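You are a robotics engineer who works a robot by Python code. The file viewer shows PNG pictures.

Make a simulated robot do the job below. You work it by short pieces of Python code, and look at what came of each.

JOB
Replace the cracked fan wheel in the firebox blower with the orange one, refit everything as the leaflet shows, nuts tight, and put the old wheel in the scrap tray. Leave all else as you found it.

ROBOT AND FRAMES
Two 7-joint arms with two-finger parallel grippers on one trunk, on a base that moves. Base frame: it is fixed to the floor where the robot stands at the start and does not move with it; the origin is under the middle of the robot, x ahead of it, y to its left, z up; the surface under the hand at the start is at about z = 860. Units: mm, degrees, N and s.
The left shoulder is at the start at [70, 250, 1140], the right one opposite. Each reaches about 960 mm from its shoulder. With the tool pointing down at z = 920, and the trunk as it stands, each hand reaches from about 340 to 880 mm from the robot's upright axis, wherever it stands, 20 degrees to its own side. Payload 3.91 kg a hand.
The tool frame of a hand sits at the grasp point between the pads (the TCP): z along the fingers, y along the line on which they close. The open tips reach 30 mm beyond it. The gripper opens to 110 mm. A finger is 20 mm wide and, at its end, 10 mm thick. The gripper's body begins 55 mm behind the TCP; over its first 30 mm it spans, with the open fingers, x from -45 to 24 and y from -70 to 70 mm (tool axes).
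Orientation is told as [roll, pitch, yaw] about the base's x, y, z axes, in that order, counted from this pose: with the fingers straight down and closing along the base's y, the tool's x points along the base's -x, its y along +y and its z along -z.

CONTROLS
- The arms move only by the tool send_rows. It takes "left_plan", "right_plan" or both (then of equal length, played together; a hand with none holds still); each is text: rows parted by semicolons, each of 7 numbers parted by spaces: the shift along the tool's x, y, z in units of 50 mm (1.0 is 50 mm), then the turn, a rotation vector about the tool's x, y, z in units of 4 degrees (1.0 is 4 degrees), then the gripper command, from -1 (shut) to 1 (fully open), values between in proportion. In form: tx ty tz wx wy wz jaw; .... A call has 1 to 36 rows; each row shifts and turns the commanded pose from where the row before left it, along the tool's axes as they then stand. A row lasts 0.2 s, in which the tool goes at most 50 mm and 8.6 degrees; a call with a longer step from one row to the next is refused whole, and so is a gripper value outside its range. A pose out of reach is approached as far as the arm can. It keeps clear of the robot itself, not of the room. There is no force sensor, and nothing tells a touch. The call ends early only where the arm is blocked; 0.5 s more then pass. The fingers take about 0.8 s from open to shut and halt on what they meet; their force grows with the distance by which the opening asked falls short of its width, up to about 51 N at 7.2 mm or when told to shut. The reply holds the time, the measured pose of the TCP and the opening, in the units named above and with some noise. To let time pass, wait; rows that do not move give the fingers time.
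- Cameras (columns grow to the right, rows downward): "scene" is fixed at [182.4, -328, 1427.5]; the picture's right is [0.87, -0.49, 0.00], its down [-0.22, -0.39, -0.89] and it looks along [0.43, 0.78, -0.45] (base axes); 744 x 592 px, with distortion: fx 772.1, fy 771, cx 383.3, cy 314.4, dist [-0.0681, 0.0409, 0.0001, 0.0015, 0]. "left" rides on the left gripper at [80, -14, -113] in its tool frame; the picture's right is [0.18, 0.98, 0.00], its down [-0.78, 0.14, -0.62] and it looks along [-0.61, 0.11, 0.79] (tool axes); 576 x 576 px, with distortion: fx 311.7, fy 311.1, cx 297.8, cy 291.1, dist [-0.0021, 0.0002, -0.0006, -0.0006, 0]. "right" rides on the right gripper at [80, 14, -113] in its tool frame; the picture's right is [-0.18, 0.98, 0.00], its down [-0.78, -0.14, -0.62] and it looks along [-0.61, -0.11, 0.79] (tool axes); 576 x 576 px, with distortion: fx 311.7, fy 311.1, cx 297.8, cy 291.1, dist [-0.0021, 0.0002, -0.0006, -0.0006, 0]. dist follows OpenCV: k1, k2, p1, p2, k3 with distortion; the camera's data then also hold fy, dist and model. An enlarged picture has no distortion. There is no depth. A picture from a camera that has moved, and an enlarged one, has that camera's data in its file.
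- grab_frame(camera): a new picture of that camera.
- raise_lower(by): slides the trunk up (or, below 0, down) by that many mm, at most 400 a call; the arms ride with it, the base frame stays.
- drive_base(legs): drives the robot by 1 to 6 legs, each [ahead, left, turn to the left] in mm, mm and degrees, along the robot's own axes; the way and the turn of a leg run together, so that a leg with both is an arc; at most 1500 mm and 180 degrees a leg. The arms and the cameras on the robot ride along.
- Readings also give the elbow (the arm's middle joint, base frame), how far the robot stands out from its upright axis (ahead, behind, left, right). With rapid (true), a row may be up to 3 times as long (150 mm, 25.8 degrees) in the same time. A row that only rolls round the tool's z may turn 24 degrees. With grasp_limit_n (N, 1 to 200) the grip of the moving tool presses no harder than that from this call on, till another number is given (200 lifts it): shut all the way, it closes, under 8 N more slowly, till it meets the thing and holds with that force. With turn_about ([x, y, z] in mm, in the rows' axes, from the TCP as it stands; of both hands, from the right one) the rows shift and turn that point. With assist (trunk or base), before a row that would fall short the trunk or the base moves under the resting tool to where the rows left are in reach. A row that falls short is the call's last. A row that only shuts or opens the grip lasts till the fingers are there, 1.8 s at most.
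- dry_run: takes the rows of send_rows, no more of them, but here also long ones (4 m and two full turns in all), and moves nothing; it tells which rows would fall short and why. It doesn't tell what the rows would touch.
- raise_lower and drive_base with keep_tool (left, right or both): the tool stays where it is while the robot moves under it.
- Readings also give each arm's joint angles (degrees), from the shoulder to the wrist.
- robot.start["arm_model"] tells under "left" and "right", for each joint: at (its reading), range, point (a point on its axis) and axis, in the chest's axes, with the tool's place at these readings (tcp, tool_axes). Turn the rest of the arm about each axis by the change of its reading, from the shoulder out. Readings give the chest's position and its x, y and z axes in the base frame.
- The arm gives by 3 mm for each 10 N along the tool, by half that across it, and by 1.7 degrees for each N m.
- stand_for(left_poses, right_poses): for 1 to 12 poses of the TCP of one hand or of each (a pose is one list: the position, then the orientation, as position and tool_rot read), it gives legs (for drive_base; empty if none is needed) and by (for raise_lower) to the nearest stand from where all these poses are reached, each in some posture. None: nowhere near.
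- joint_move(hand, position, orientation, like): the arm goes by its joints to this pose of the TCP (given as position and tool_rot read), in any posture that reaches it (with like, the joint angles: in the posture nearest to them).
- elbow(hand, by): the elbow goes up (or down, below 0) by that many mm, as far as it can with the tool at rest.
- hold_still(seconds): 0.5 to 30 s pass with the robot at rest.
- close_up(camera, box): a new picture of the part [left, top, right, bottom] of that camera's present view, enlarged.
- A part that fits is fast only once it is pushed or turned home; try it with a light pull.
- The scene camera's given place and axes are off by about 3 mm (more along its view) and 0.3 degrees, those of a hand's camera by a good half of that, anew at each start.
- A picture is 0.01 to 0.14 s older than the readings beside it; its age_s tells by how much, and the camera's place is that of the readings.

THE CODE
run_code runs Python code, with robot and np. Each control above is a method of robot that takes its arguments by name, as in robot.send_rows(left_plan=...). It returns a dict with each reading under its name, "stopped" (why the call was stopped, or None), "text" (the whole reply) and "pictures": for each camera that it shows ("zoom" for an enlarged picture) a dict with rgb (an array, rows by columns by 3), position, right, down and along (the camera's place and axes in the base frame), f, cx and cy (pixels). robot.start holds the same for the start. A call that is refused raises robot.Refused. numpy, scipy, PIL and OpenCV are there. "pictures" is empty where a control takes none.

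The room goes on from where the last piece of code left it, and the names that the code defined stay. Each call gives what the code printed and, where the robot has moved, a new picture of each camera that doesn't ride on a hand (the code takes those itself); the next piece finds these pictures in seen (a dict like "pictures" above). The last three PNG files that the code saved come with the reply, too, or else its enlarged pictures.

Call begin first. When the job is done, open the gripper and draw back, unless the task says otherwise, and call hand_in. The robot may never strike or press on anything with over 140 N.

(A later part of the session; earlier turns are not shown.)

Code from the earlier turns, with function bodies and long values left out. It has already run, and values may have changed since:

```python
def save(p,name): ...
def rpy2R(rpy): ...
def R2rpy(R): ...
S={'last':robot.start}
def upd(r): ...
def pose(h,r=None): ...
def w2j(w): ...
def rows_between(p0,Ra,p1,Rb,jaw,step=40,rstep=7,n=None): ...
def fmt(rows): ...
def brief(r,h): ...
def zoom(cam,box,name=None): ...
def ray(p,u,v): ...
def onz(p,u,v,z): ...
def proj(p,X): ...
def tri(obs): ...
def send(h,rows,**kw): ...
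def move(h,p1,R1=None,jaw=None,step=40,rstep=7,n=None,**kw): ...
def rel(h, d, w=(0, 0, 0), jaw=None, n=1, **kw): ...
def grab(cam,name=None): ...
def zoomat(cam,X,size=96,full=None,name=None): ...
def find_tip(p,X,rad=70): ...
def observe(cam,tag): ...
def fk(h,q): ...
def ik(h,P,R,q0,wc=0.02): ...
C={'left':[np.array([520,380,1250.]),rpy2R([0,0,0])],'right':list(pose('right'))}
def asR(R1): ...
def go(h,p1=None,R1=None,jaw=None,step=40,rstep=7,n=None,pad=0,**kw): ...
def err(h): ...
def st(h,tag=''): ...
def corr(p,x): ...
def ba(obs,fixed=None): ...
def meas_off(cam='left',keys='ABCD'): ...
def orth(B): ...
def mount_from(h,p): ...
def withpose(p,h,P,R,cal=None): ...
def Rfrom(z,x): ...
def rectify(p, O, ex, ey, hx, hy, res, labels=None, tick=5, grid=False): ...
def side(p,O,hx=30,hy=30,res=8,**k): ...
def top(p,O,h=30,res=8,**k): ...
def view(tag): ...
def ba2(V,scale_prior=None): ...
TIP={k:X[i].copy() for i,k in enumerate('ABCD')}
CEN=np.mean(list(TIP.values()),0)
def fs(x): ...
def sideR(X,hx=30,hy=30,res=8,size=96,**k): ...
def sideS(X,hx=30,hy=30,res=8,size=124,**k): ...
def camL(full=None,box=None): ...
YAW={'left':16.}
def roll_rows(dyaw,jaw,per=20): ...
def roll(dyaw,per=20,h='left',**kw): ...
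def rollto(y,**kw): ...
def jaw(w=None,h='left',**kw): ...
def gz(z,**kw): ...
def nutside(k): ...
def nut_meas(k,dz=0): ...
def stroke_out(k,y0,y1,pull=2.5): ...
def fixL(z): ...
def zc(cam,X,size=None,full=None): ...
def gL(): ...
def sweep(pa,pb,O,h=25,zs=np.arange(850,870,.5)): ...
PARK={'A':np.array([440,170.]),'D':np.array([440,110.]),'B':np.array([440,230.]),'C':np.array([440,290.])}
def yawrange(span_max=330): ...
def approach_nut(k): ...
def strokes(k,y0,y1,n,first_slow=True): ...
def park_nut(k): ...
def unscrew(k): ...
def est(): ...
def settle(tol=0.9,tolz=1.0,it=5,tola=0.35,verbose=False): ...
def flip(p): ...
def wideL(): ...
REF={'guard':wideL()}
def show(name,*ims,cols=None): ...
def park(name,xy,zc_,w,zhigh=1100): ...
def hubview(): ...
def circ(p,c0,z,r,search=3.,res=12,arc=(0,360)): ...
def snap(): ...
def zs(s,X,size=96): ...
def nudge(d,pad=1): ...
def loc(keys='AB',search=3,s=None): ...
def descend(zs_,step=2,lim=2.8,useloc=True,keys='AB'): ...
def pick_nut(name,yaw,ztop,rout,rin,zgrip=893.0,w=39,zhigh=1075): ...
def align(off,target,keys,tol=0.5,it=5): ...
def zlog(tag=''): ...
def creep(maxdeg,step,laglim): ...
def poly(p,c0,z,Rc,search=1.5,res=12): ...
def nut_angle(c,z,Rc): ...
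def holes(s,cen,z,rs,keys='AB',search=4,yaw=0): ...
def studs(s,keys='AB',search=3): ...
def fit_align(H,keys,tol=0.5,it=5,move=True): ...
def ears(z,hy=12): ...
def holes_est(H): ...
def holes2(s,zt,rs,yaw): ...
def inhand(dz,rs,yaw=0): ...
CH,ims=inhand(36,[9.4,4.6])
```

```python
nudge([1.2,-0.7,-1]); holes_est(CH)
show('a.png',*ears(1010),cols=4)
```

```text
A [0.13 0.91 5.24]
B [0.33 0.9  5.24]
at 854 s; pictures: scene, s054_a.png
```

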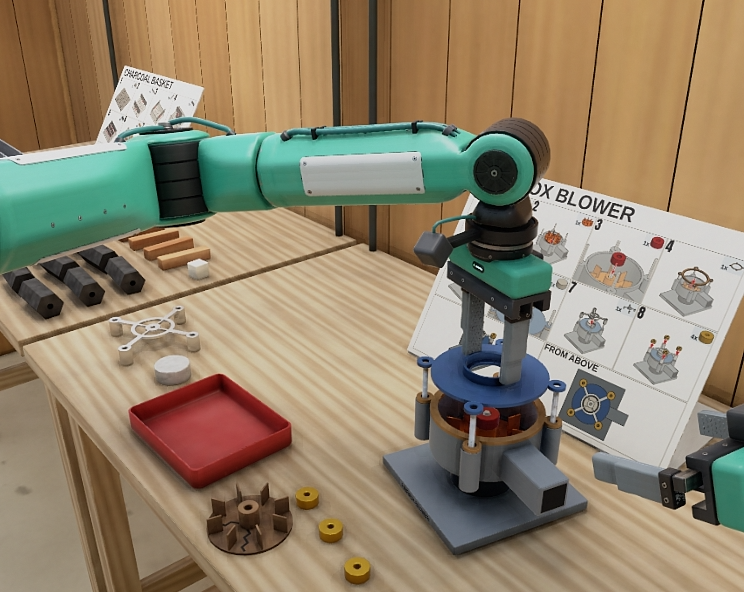

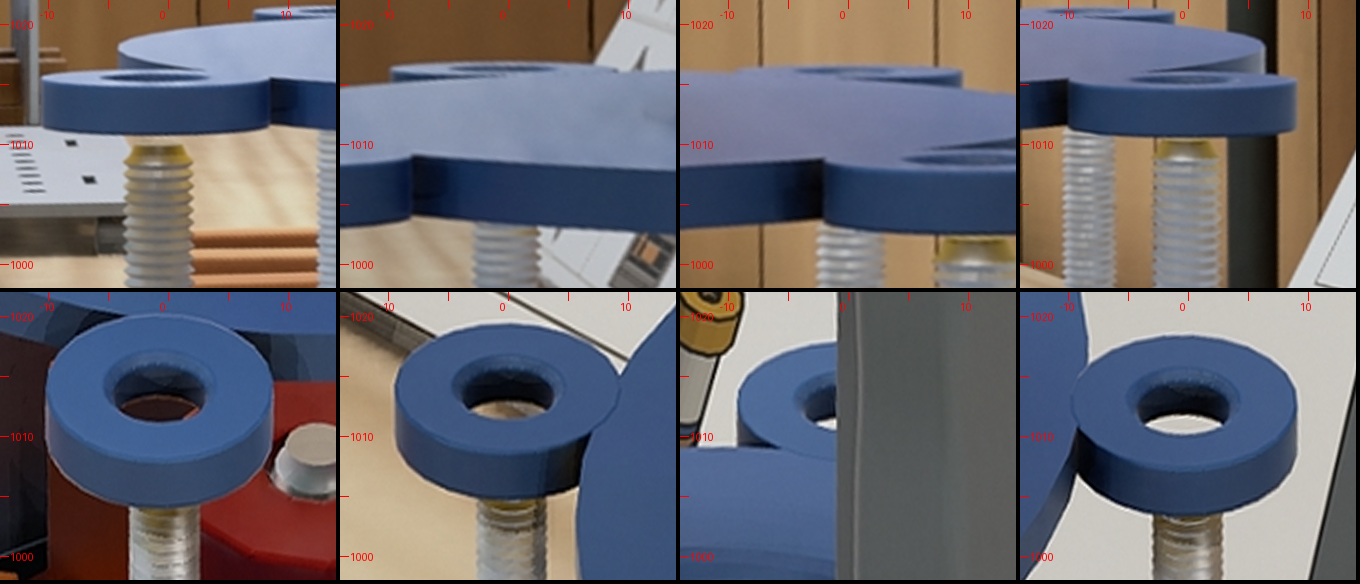

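```python
ok=descend([1047,1044,1041],step=1.5,useloc=False)
show('a.png',*ears(1006),cols=4)
if ok: ok=descend([1035,1025,1015,1010,1007.5,1006],step=2,keys='AB')
show('b.png',*ears(970),cols=4)
```

```text
1047 [ 627.1  222.1 1047.7] e [-0.3  1.6  0.7]
1044 [ 626.2  222.  1044.6] e [-1.2  1.5  0.6]
1041 [ 626.8  222.8 1040.5] e [-0.6  2.3 -0.5]
1035 [ 626.5  222.  1034.4] e [-1.   1.5 -0.6]
1025 [ 626.7  222.5 1024.8] e [-0.8  2.  -0.2]
1015 [ 626.1  221.3 1015.9] e [-1.3  0.8  0.9]
1010 [ 626.8  220.8 1010.2] e [-0.6  0.3  0.2]
1007.5 [ 626.6  220.6 1008.8] e [-0.9  0.1  1.3]
1006 [ 626.5  220.6 1008.7] e [-0.9  0.1  2.7]
at 862 s; pictures: scene, s055_a.png, s056_b.png
```

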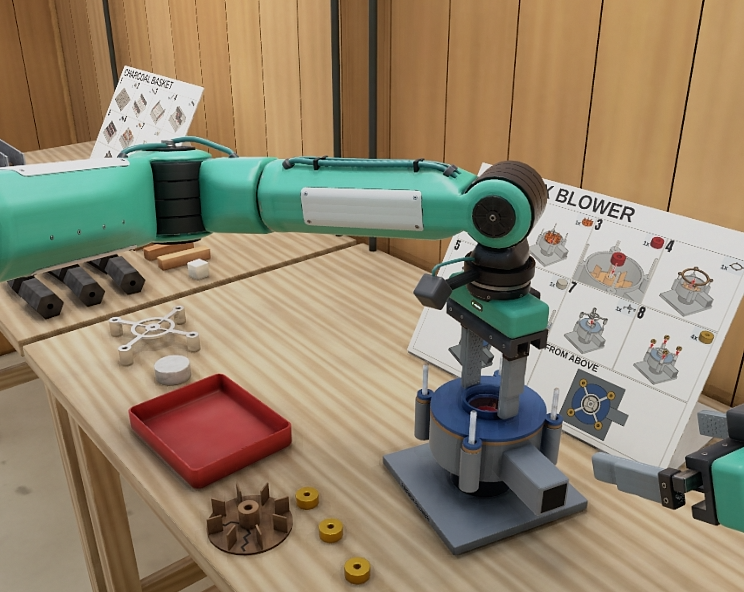

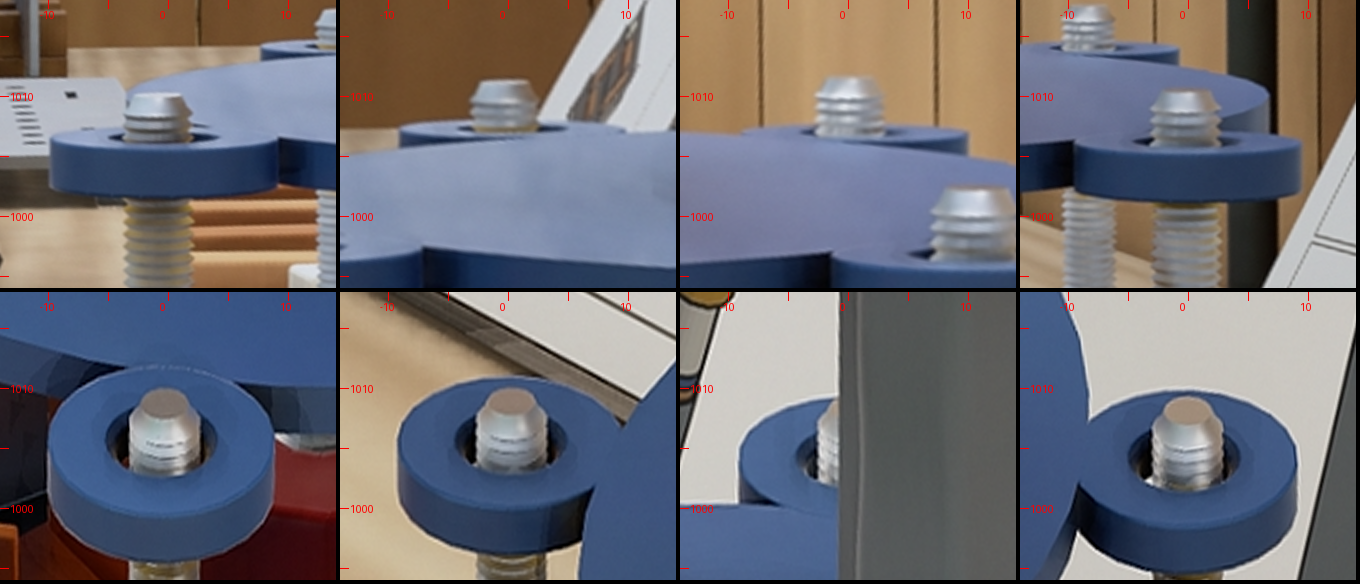

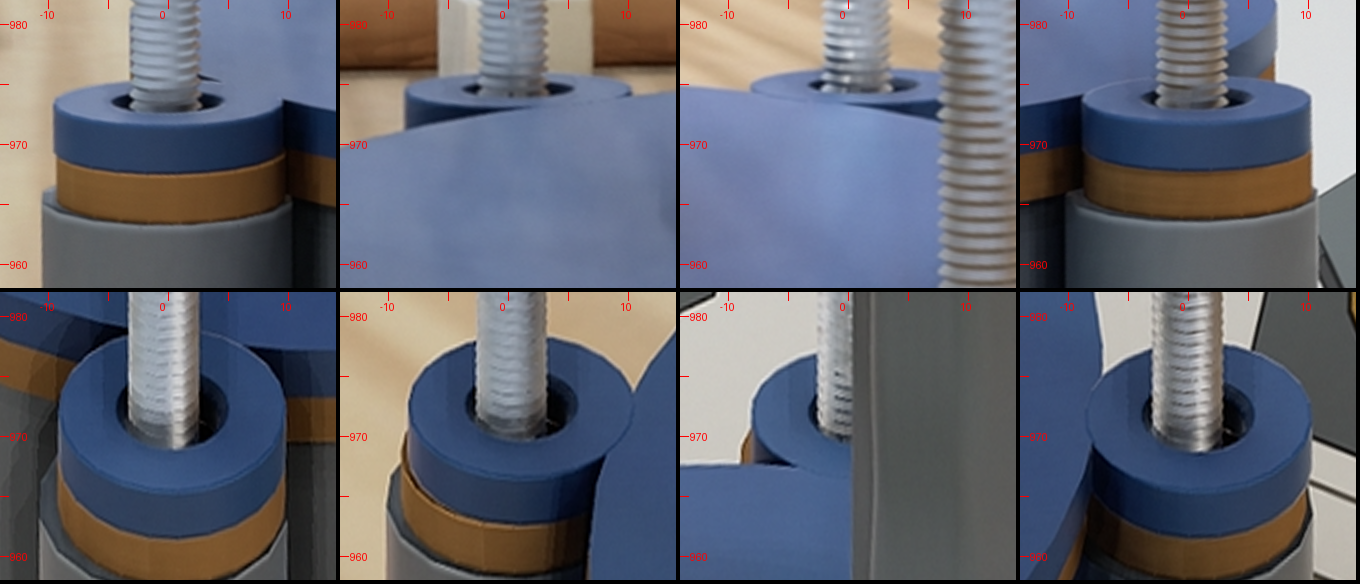

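```python
gz(1008); jaw(74); gz(1060,step=12); gz(1090); rollto(-4); print(REF['filter_park'][0])
go('left',[*PARK['filter'],1090],jaw=w2j(66)); gz(930,step=30,pad=1); settle()
s=snap(); c,im=circ(zs(s,[*PARK['filter'],881.5],160),PARK['filter']+[0,1.5],881.5,24.6,4); print(c,s['P'])
nudge([*(c-s['P'][:2]),0]); gz(906,step=8,pad=1); gz(902.7,step=4,pad=1); jaw(grasp_limit_n=14); Pg=est()[0]; st('left'); print(Pg)
gz(940,step=8,pad=1); a=flip(wideL())
gz(1090,step=20); go('left',[*CEN[:2],1090],step=20); gz(1034,step=12,pad=1); settle()
s=loc('AB'); zt=s['P'][2]-(Pg[2]-881.5); c,im2=circ(zs(s,[*CEN[:2],zt],180),CEN,zt,24.6,3); FOFF=s['R'].T@(np.r_[c,zt]-s['P']); print('off',FOFF,'err',c-CEN[:2],s['x'])
show('a.png',im,im2,a,flip(wideL()),sideR([*CEN[:2],995],40,25,8,size=110,grid=True),sideS([*CEN[:2],990],40,30,8,grid=True),cols=3)
```

```text
[385.56 631.64 904.25]
[385.2  631.45] [384.73 629.07 930.09]
 left t=878 [385.6, 632.0, 902.6] [-0.1, 0.1, -3.9] w 47.5 err [ 0.1 -0.4 -0.1] [-0.1  0.1  0.1] j7 2.6 
[385.79 632.27 902.32]
off [-0.41 -0.1  20.82] err [-0.35 -0.6 ] [-0.49 -0.23  0.39  0.09]
at 891 s; pictures: scene, s057_a.png
```

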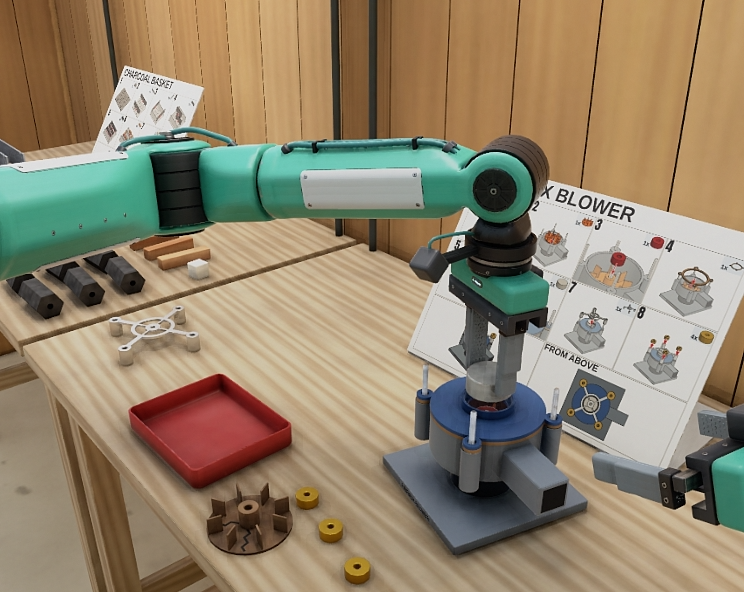

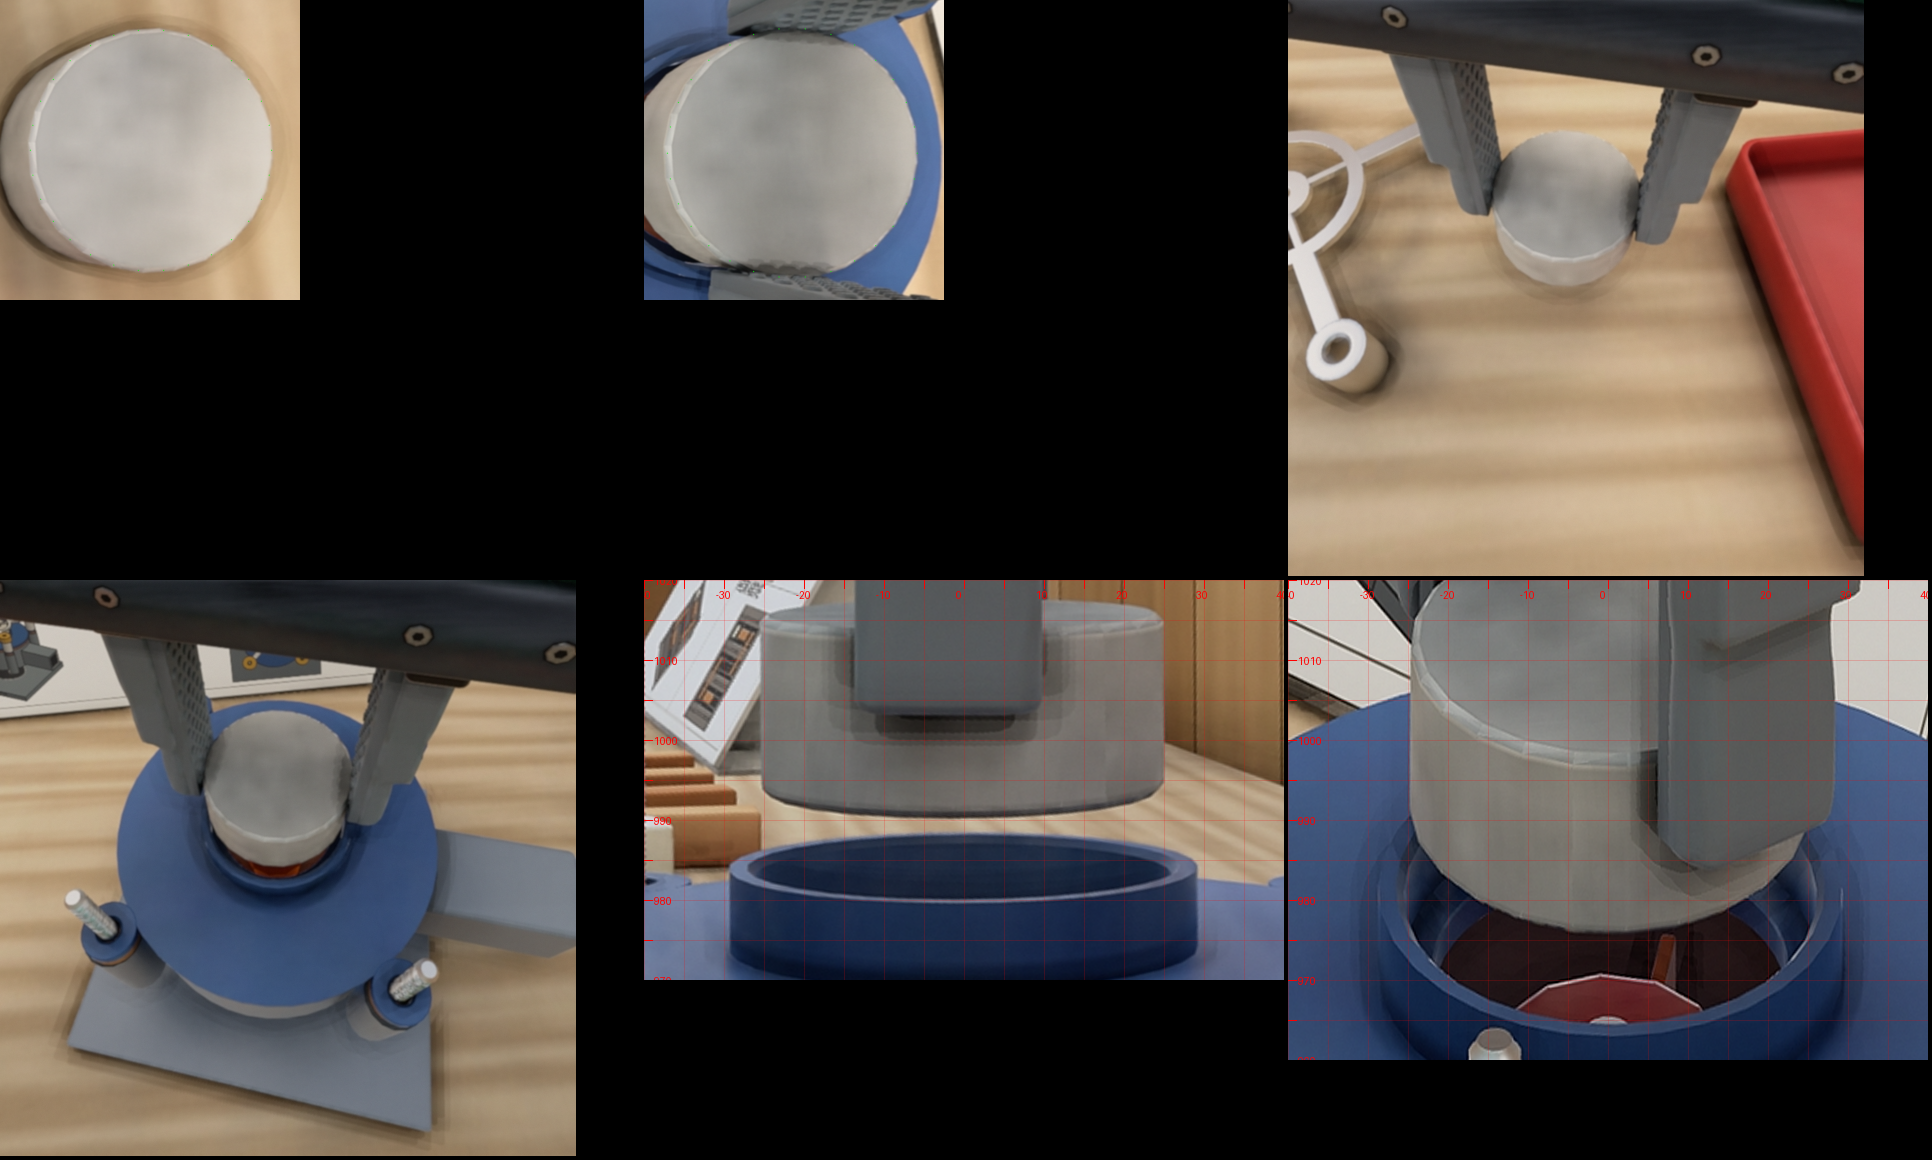

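```python
ok=descend([1027,1023,1019,1016,1014,1012.8],step=2,keys='AB',lim=2.3)
a=sideR([*CEN[:2],990],45,30,8,size=110,grid=True)
show('a.png',a,sideS([*CEN[:2],985],45,30,8,grid=True))
```

```text
1027 [ 626.3  221.  1027.6] e [-0.4 -0.3  0.6]
1023 [ 626.4  221.7 1023.7] e [-0.3  0.4  0.7]
1019 [ 626.   221.4 1020.3] e [-0.7  0.2  1.3]
1016 [ 625.6  220.9 1016.8] e [-1.1 -0.3  0.8]
1014 [ 625.7  221.6 1015. ] e [-0.9  0.3  1. ]
1012.8 [ 625.7  221.6 1014.8] e [-1.   0.3  2. ]
at 895 s; pictures: scene, s058_a.png
```

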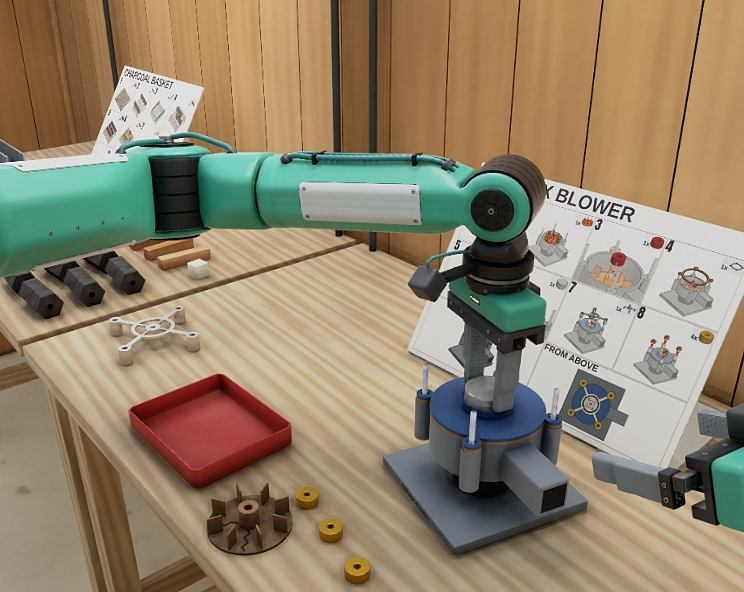

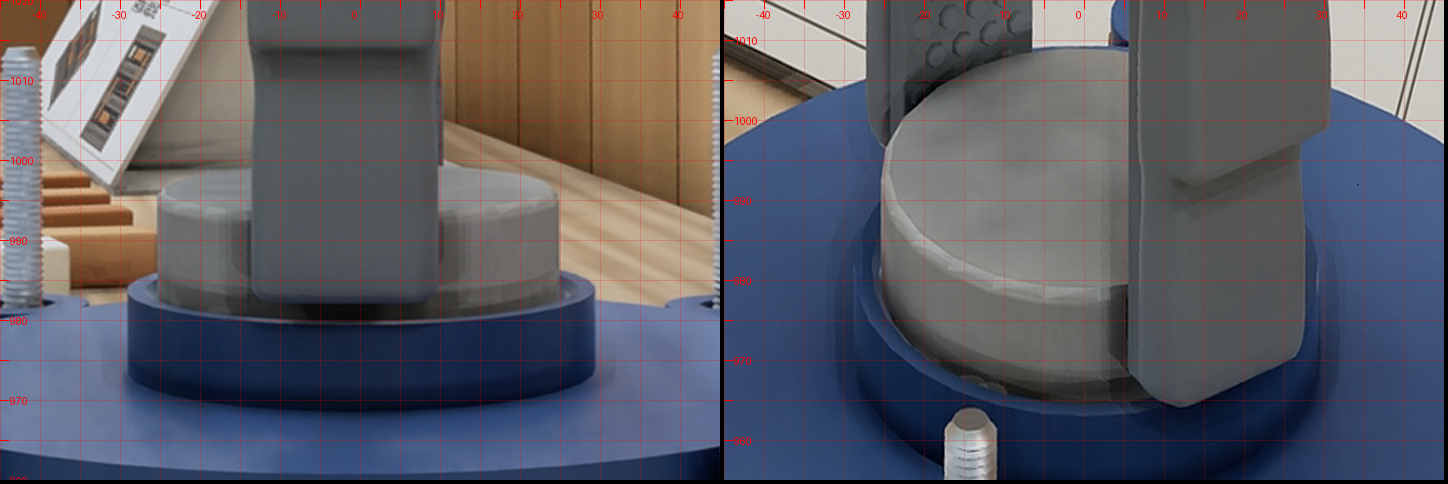

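```python
gz(1014.5); jaw(66); gz(1060,step=12); gz(1095); print(REF['guard_park'][0])
go('left',[*PARK['guard'],1095],jaw=w2j(82),grasp_limit_n=200); gz(935,step=30,pad=1); settle()
s=snap(); c,ang,scl,o,ims0=holes(s,PARK['guard'],886,[9.4,4.6],'AB'); print('centre',c,'ang',ang,'scale',scl,'tool',s['P'],R2rpy(s['R']))
nudge([*(c-s['P'][:2]),0]); gz(910,step=8,pad=1); gz(905.5,step=4,pad=1); jaw(); Pg=est()[0]; st('left'); print(Pg)
gz(945,step=8,pad=1); UH,ims=inhand(Pg[2]-886,[9.4,4.6]); DZ=Pg[2]-886
gz(1105,step=20); go('left',[*CEN[:2],1105],step=20); gz(1070,step=10,pad=1); settle(tol=0.7)
UH,ims=inhand(DZ,[9.4,4.6]); holes_est(UH); st('left')
show('a.png',*ims0,*ims,flip(wideL()),flip(REF['guard_hover']),cols=3); show('b.png',*ears(1014),cols=4)
```

```text
[388.96 749.84 904.93]
centre [389.67 749.28] ang -0.02463548421637512 scale 1.001030602416219 tool [389.63 750.46 935.12] [-0.  -0.1 -3.9]
 left t=909 [389.3, 750.1, 905.5] [0.0, -0.1, -4.0] w 64.9 err [-0.7  1.3  0. ] [-0.  -0.1  0. ] j7 -17.4 
[389.6  750.09 904.72]
centre [-0.2  -0.11] ang -0.07 scale 0.9961 tool yaw -4.00 dz from scale 19.2
centre [-0.13 -0.14] ang -0.10 scale 0.9971 tool yaw -4.00 dz from scale 19.1
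A [-0.27 -1.8  42.56]
B [-0.11 -1.96 42.56]
 left t=924 [626.3, 220.1, 1069.6] [0.0, -0.1, -4.0] w 64.9 err [-0.4 -1.1 -0.4] [-0.  -0.1  0. ] j7 48.3
at 924 s; pictures: scene, s059_a.png, s060_b.png
```

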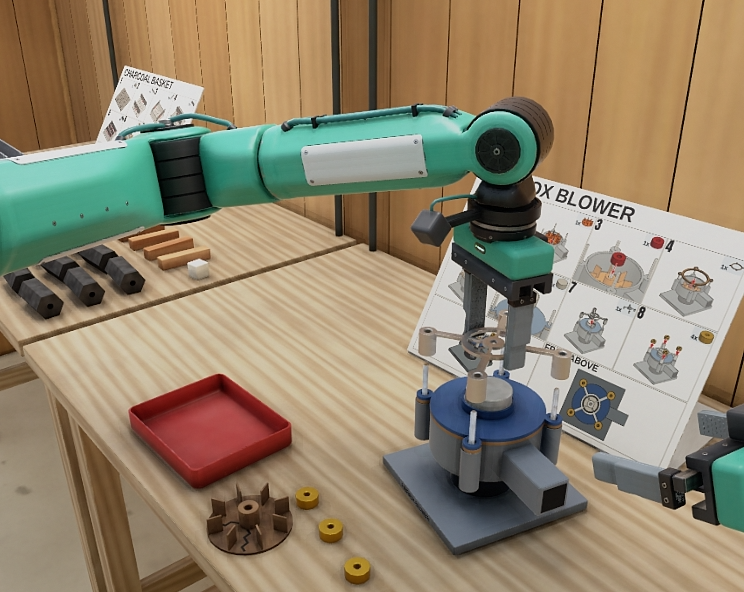

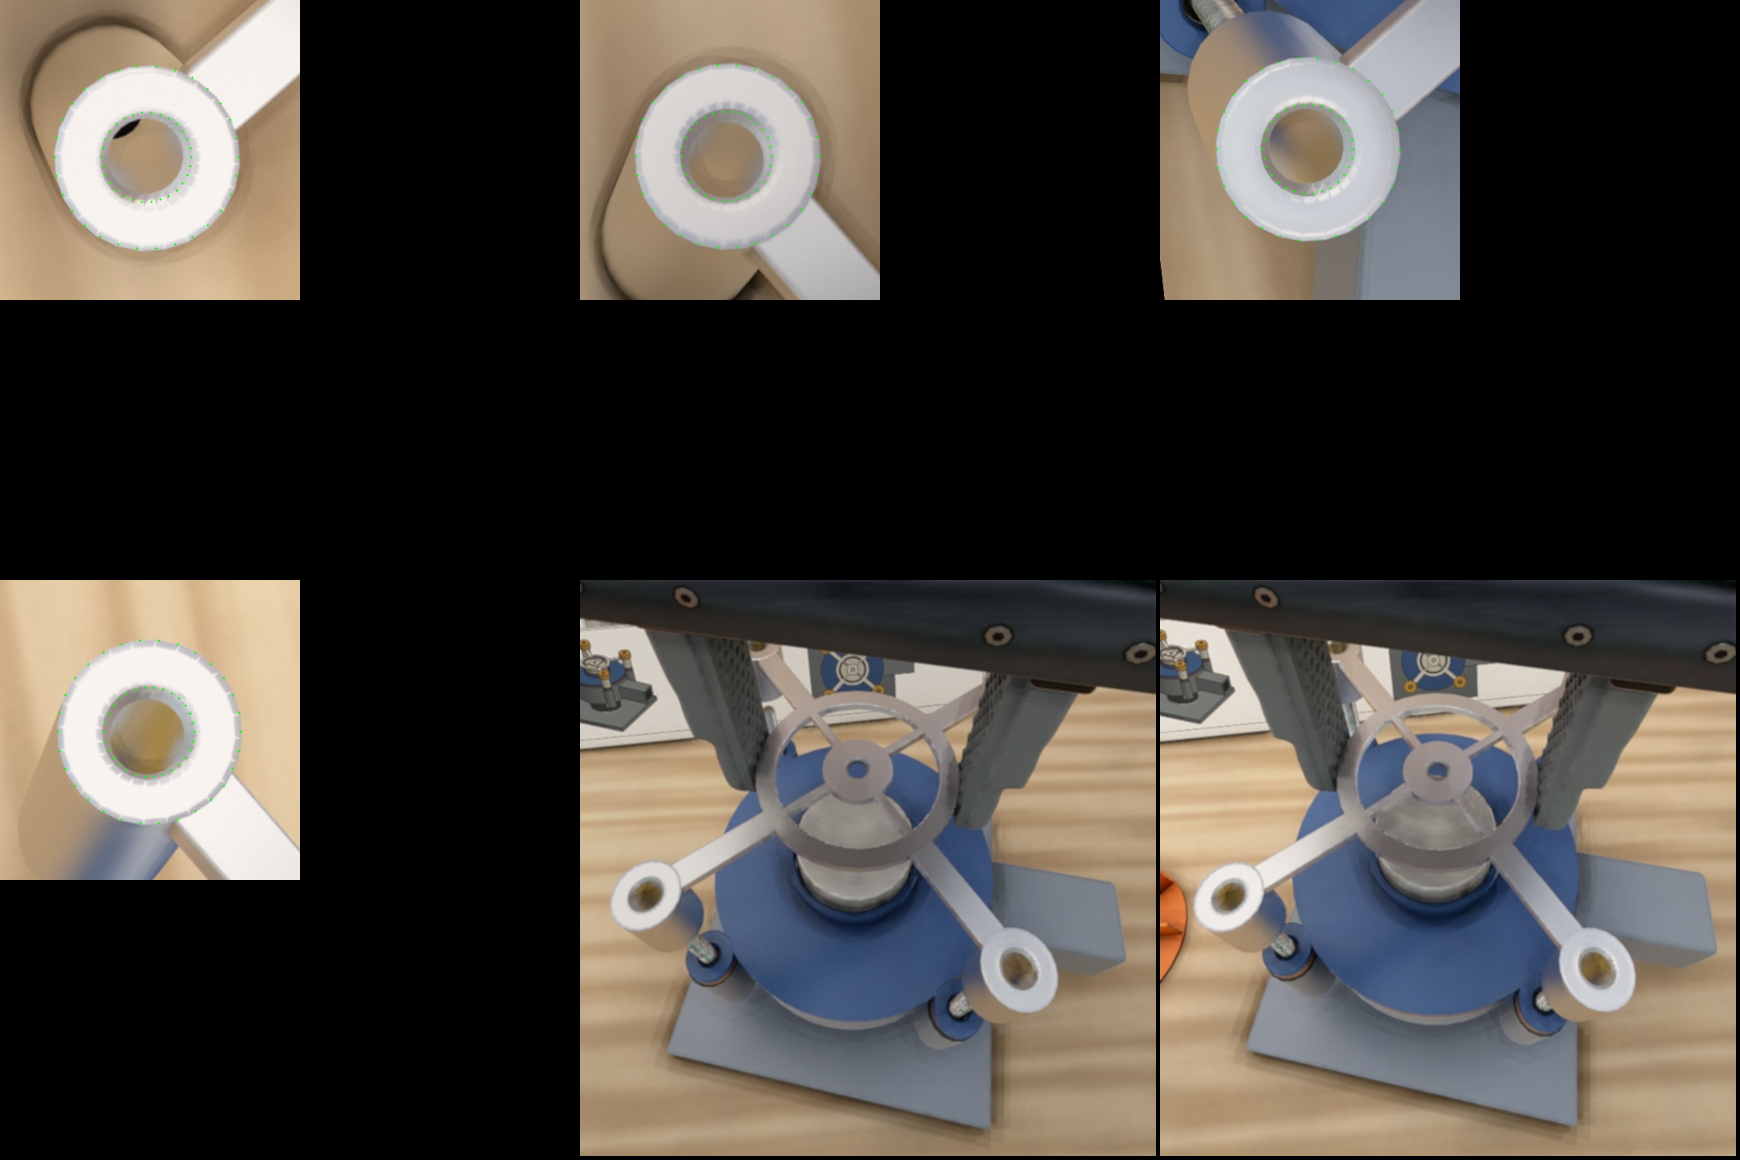

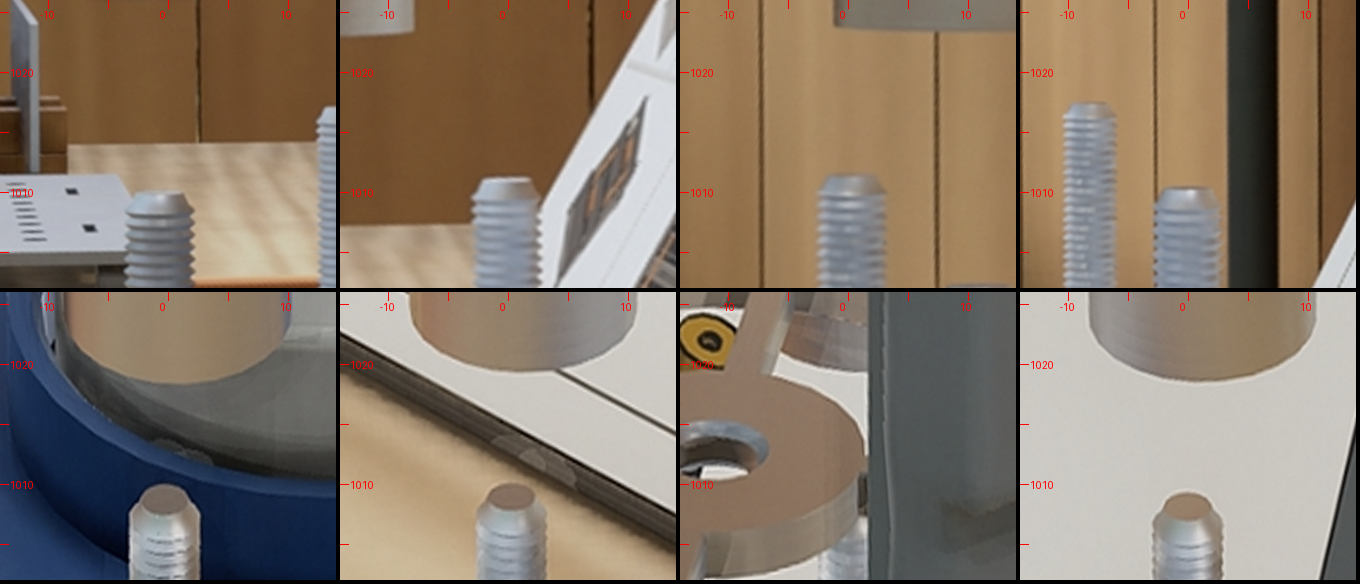

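```python
nudge([0.1,1.4,0]); gz(1056.5,step=4,pad=1); holes_est(UH)
show('b.png',*ears(1011),cols=4)
```

```text
A [ 0.63  1.19 29.46]
B [ 0.79  1.04 29.46]
at 926 s; pictures: scene, s061_b.png
```

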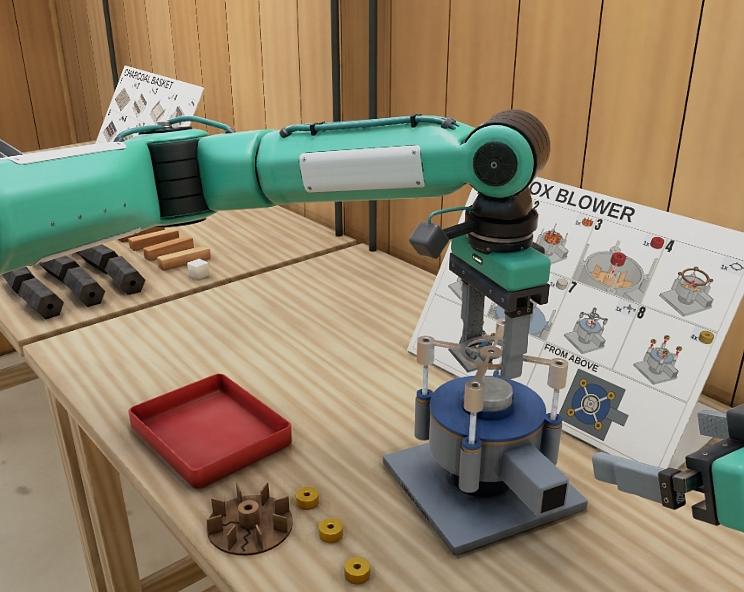

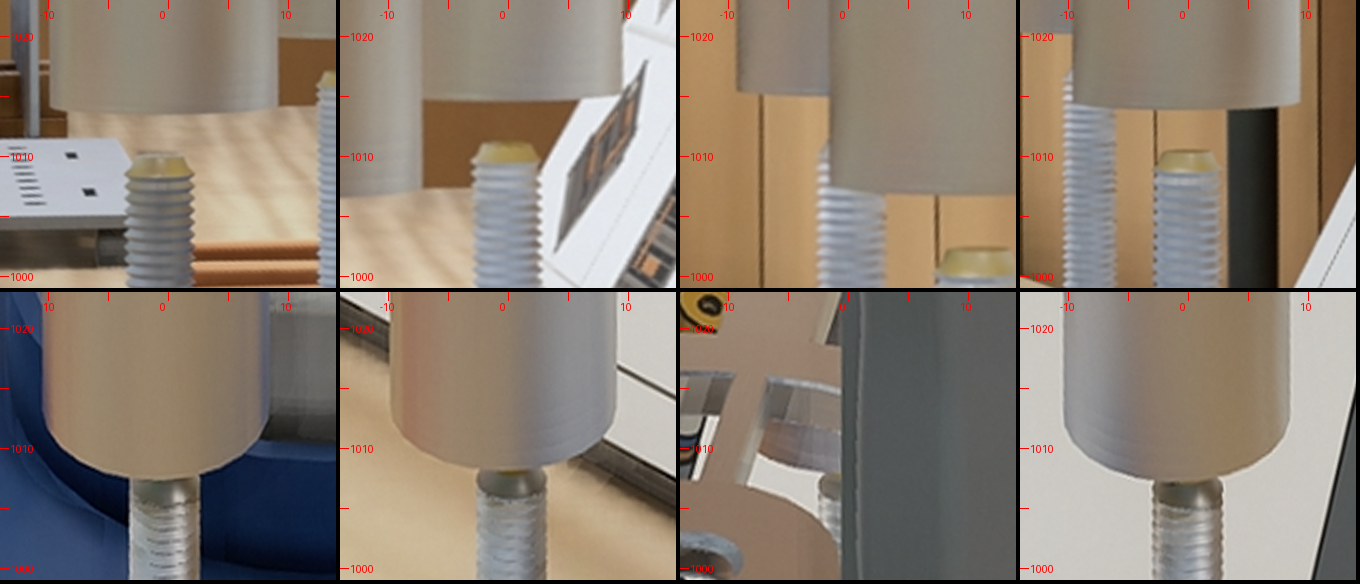

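```python
nudge([-0.1,-0.8,-1.5]); holes_est(UH)
ok=descend([1052,1049,1045,1038,1030],step=2,useloc=False)
a=sideR([*CEN[:2],995],70,35,6,size=170)
if ok: ok=descend([1022,1018,1016,1014.5],step=2,keys='AB',lim=2.2)
show('a.png',a,sideR([*CEN[:2],990],70,35,6,size=170)); show('b.png',*ears(972),cols=4)
```

```text
A [ 0.92 -0.04 28.23]
B [ 1.08 -0.19 28.06]
1052 [ 628.2  220.9 1051.1] e [ 1.5 -0.9 -0.9]
1049 [ 627.4  221.1 1048.9] e [ 0.7 -0.7 -0.1]
1045 [ 628.2  221.3 1045.6] e [ 1.5 -0.6  0.6]
1038 [ 627.5  220.7 1037.4] e [ 0.8 -1.1 -0.6]
1030 [ 627.7  222.3 1029.7] e [ 1.1  0.4 -0.3]
1022 [ 627.   221.2 1021.7] e [ 0.4 -0.6 -0.3]
1018 [ 627.3  221.9 1018.6] e [0.7 0.  0.6]
1016 [ 627.1  221.5 1017.6] e [ 0.5 -0.3  1.6]
1014.5 [ 627.1  221.5 1017.6] e [ 0.4 -0.3  3.1]
held up
at 934 s; pictures: scene, s062_a.png, s063_b.png
```

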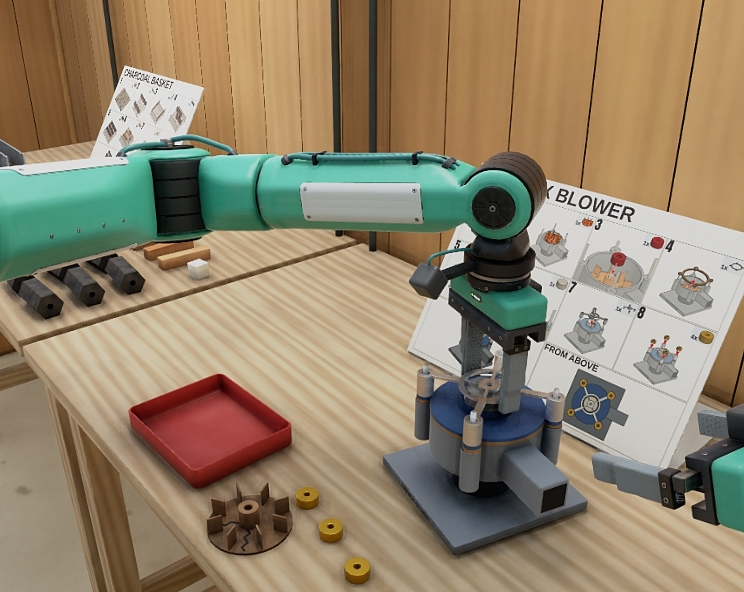

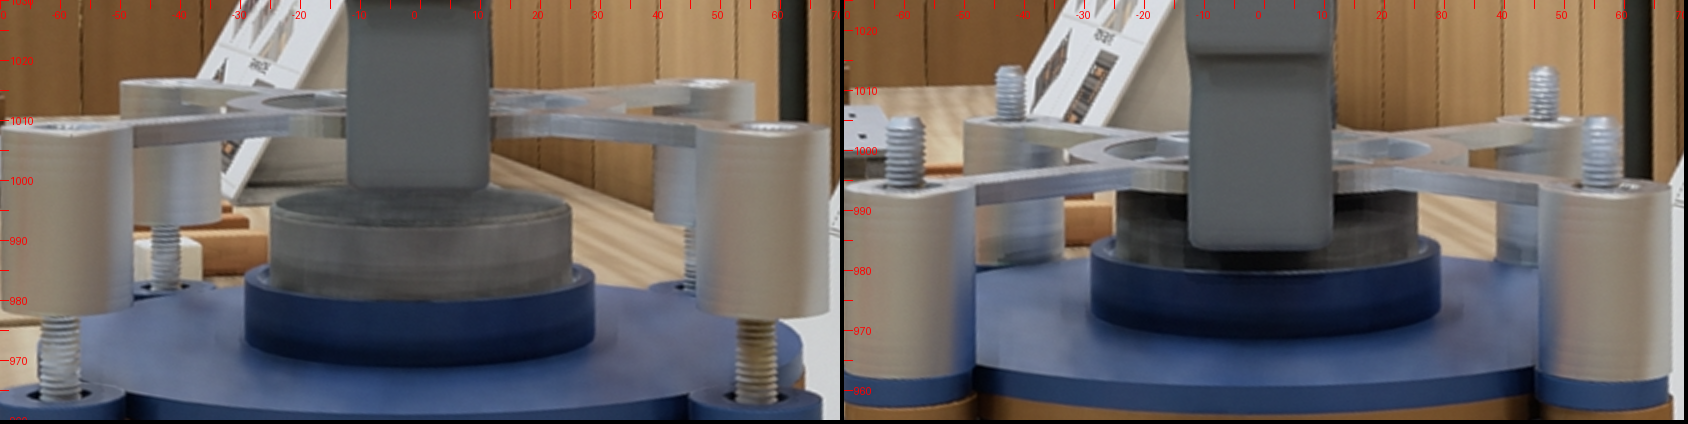

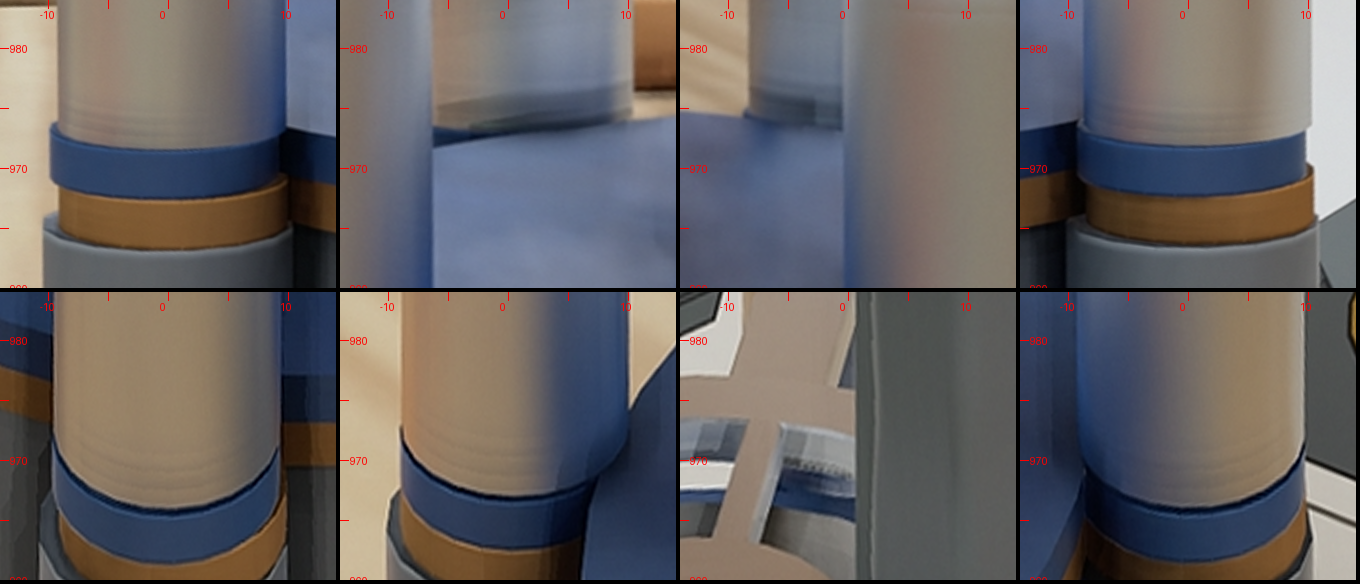

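```python
gz(1017); jaw(82); gz(1075,step=12)
def fetch(k,yaw=-14.4):
    off,ims=pick_nut(k,yaw,872.3,12.7,4.5,zgrip=893.0,w=38,zhigh=1085)
    go('left',[*TIP[k][:2],1085]); o=S['last']['left_joint angles'][6]-YAW['left']
    y1=yaw+30*np.floor((165-o-yaw)/30); rollto(y1,per=24); gz(1074,pad=1); settle(it=3)
    offb=off+[0,0,12.3]
    s=align(offb,TIP[k],k,it=3); ims+=s['ims']
    zb=offb[2]
    gz(1011.5+zb,step=8,pad=1); s=snap(); print('hover err',(s['P']+s['R']@offb-TIP[k]).round(2),'y1',y1,'j7',S['last']['left_joint angles'][6])
    return offb,y1,ims
def nv(k,z=1010): return [sideR(np.r_[TIP[k][:2],z],22,14,10,grid=True),sideS(np.r_[TIP[k][:2],z],22,14,10,grid=True)]
offb,y1,ims=fetch('C')
show('a.png',*ims,*nv('C'),cols=3)
```

```text
nut [440.2 293.8] e [-0.01  4.18]
 nut [440.8 292.8] e [0.34 0.18]
grip left t=944 [440.5, 292.5, 895.2] [-0.1, 0.3, -14.5] w 24.1 err [ 0.5 -1.7  2.2] [-0.   0.3 -0.1] j7 45.4 
 in tool [-0.68  0.08 22.68]
 corr [ 1.36  2.55  0.73 -0.3 ] X [ 681.07  271.11 1040.46] e [0.97 3.38] [  0.1  -0.2 105.5]
 corr [-2.66  0.72  0.77  0.28] X [ 675.94  265.77 1040.05] e [-4.16 -1.96] [  0.1   -0.2  106.08]
 corr [ 0.02  2.66  1.03 -0.17] X [ 683.9   270.94 1041.57] e [3.8  3.22] [  0.2   -0.2  105.63]
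hover err [ 0.52 -2.95  3.53] y1 105.6 j7 146.2
at 956 s; pictures: scene, s064_a.png
```

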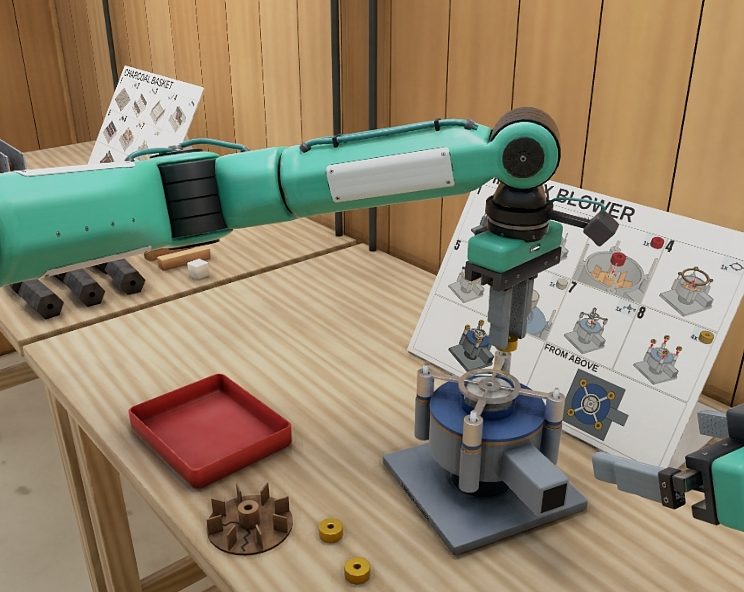

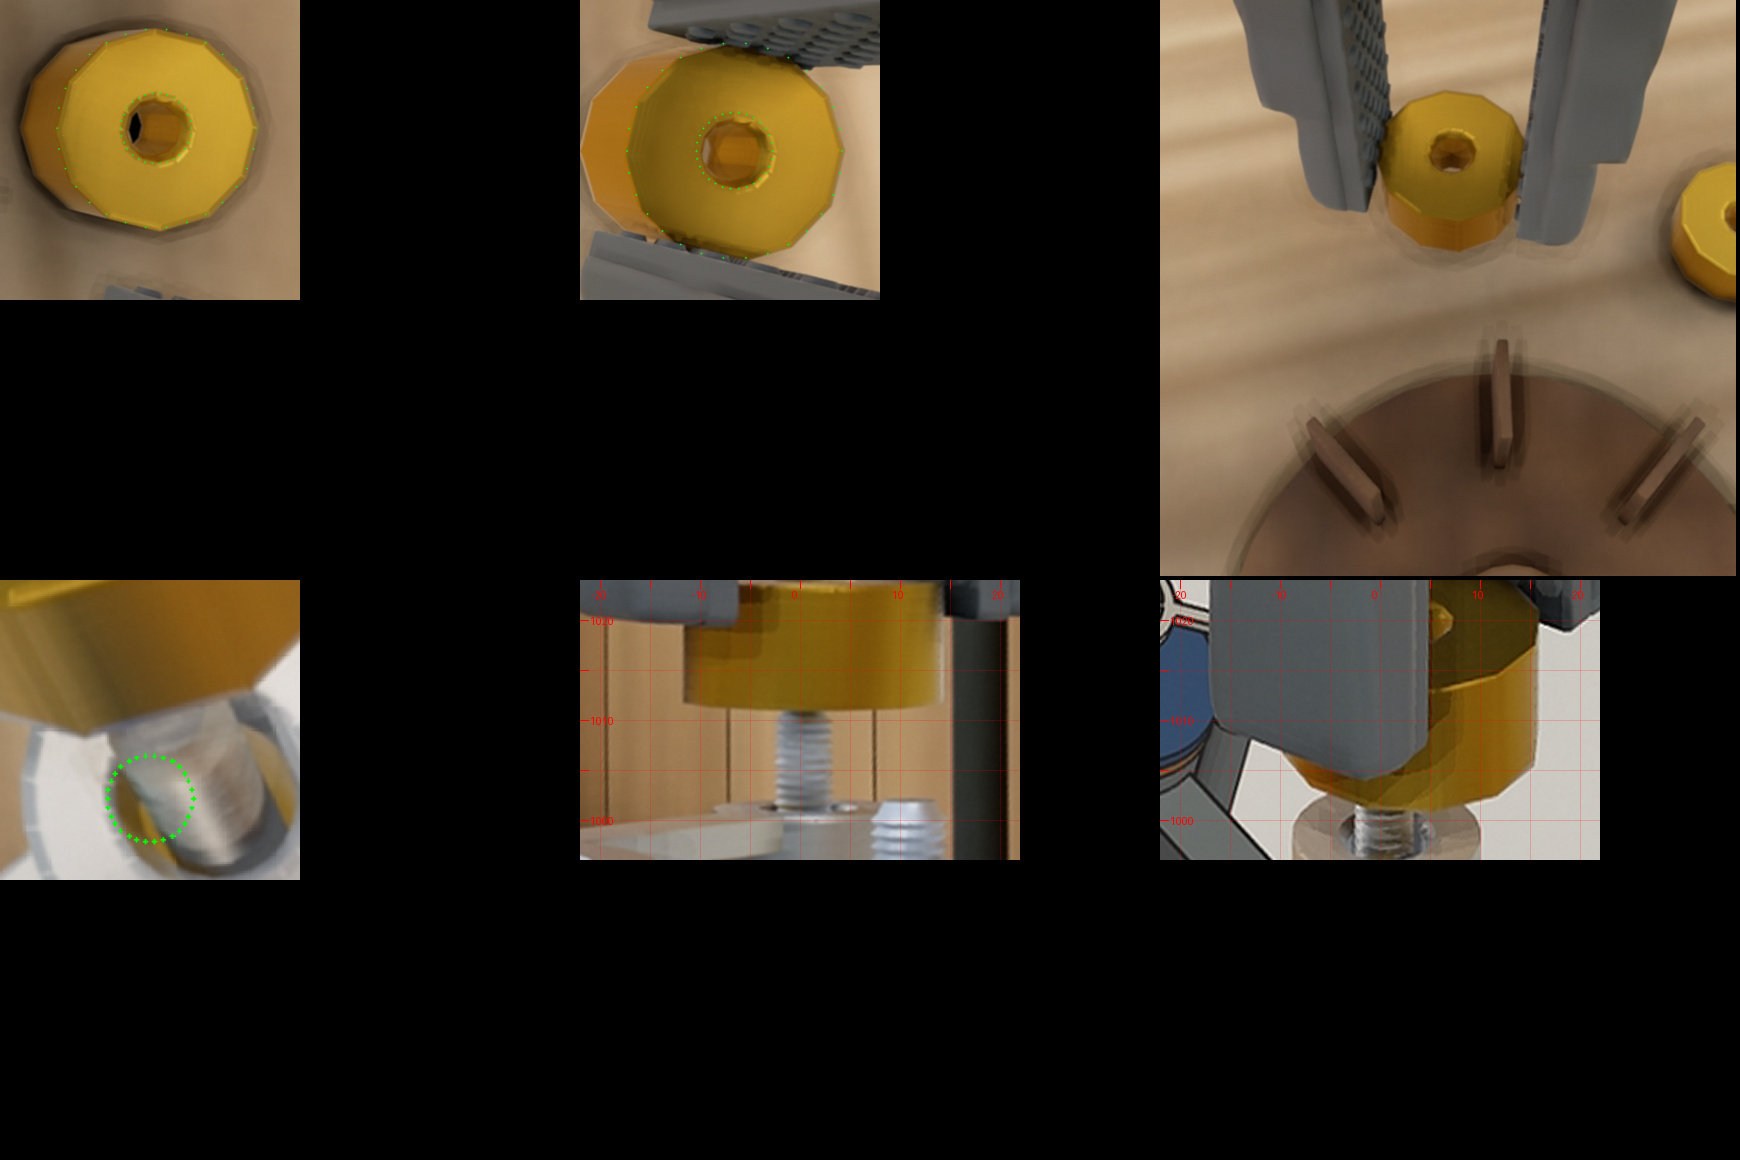

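```python
st('left'); a=camL()
go('left',C['left'][0]+[-0.7,2.6,1.0],n=3,pad=1); st('left'); print(est()[0])
show('a.png',a,camL(),*nv('C',1014),cols=2)
```

```text
left t=956 [680.6, 263.4, 1046.8] [0.1, -0.2, 105.8] w 23.8 err [ 1.  -0.6  0.3] [0.2 0.2 0.2] j7 146.2 
 left t=957 [679.6, 267.1, 1048.0] [0.2, -0.2, 105.8] w 23.8 err [0.7 0.5 0.5] [0.1 0.2 0.2] j7 146.2 
[ 678.34  266.71 1048.02]
at 957 s; pictures: scene, s065_a.png
```

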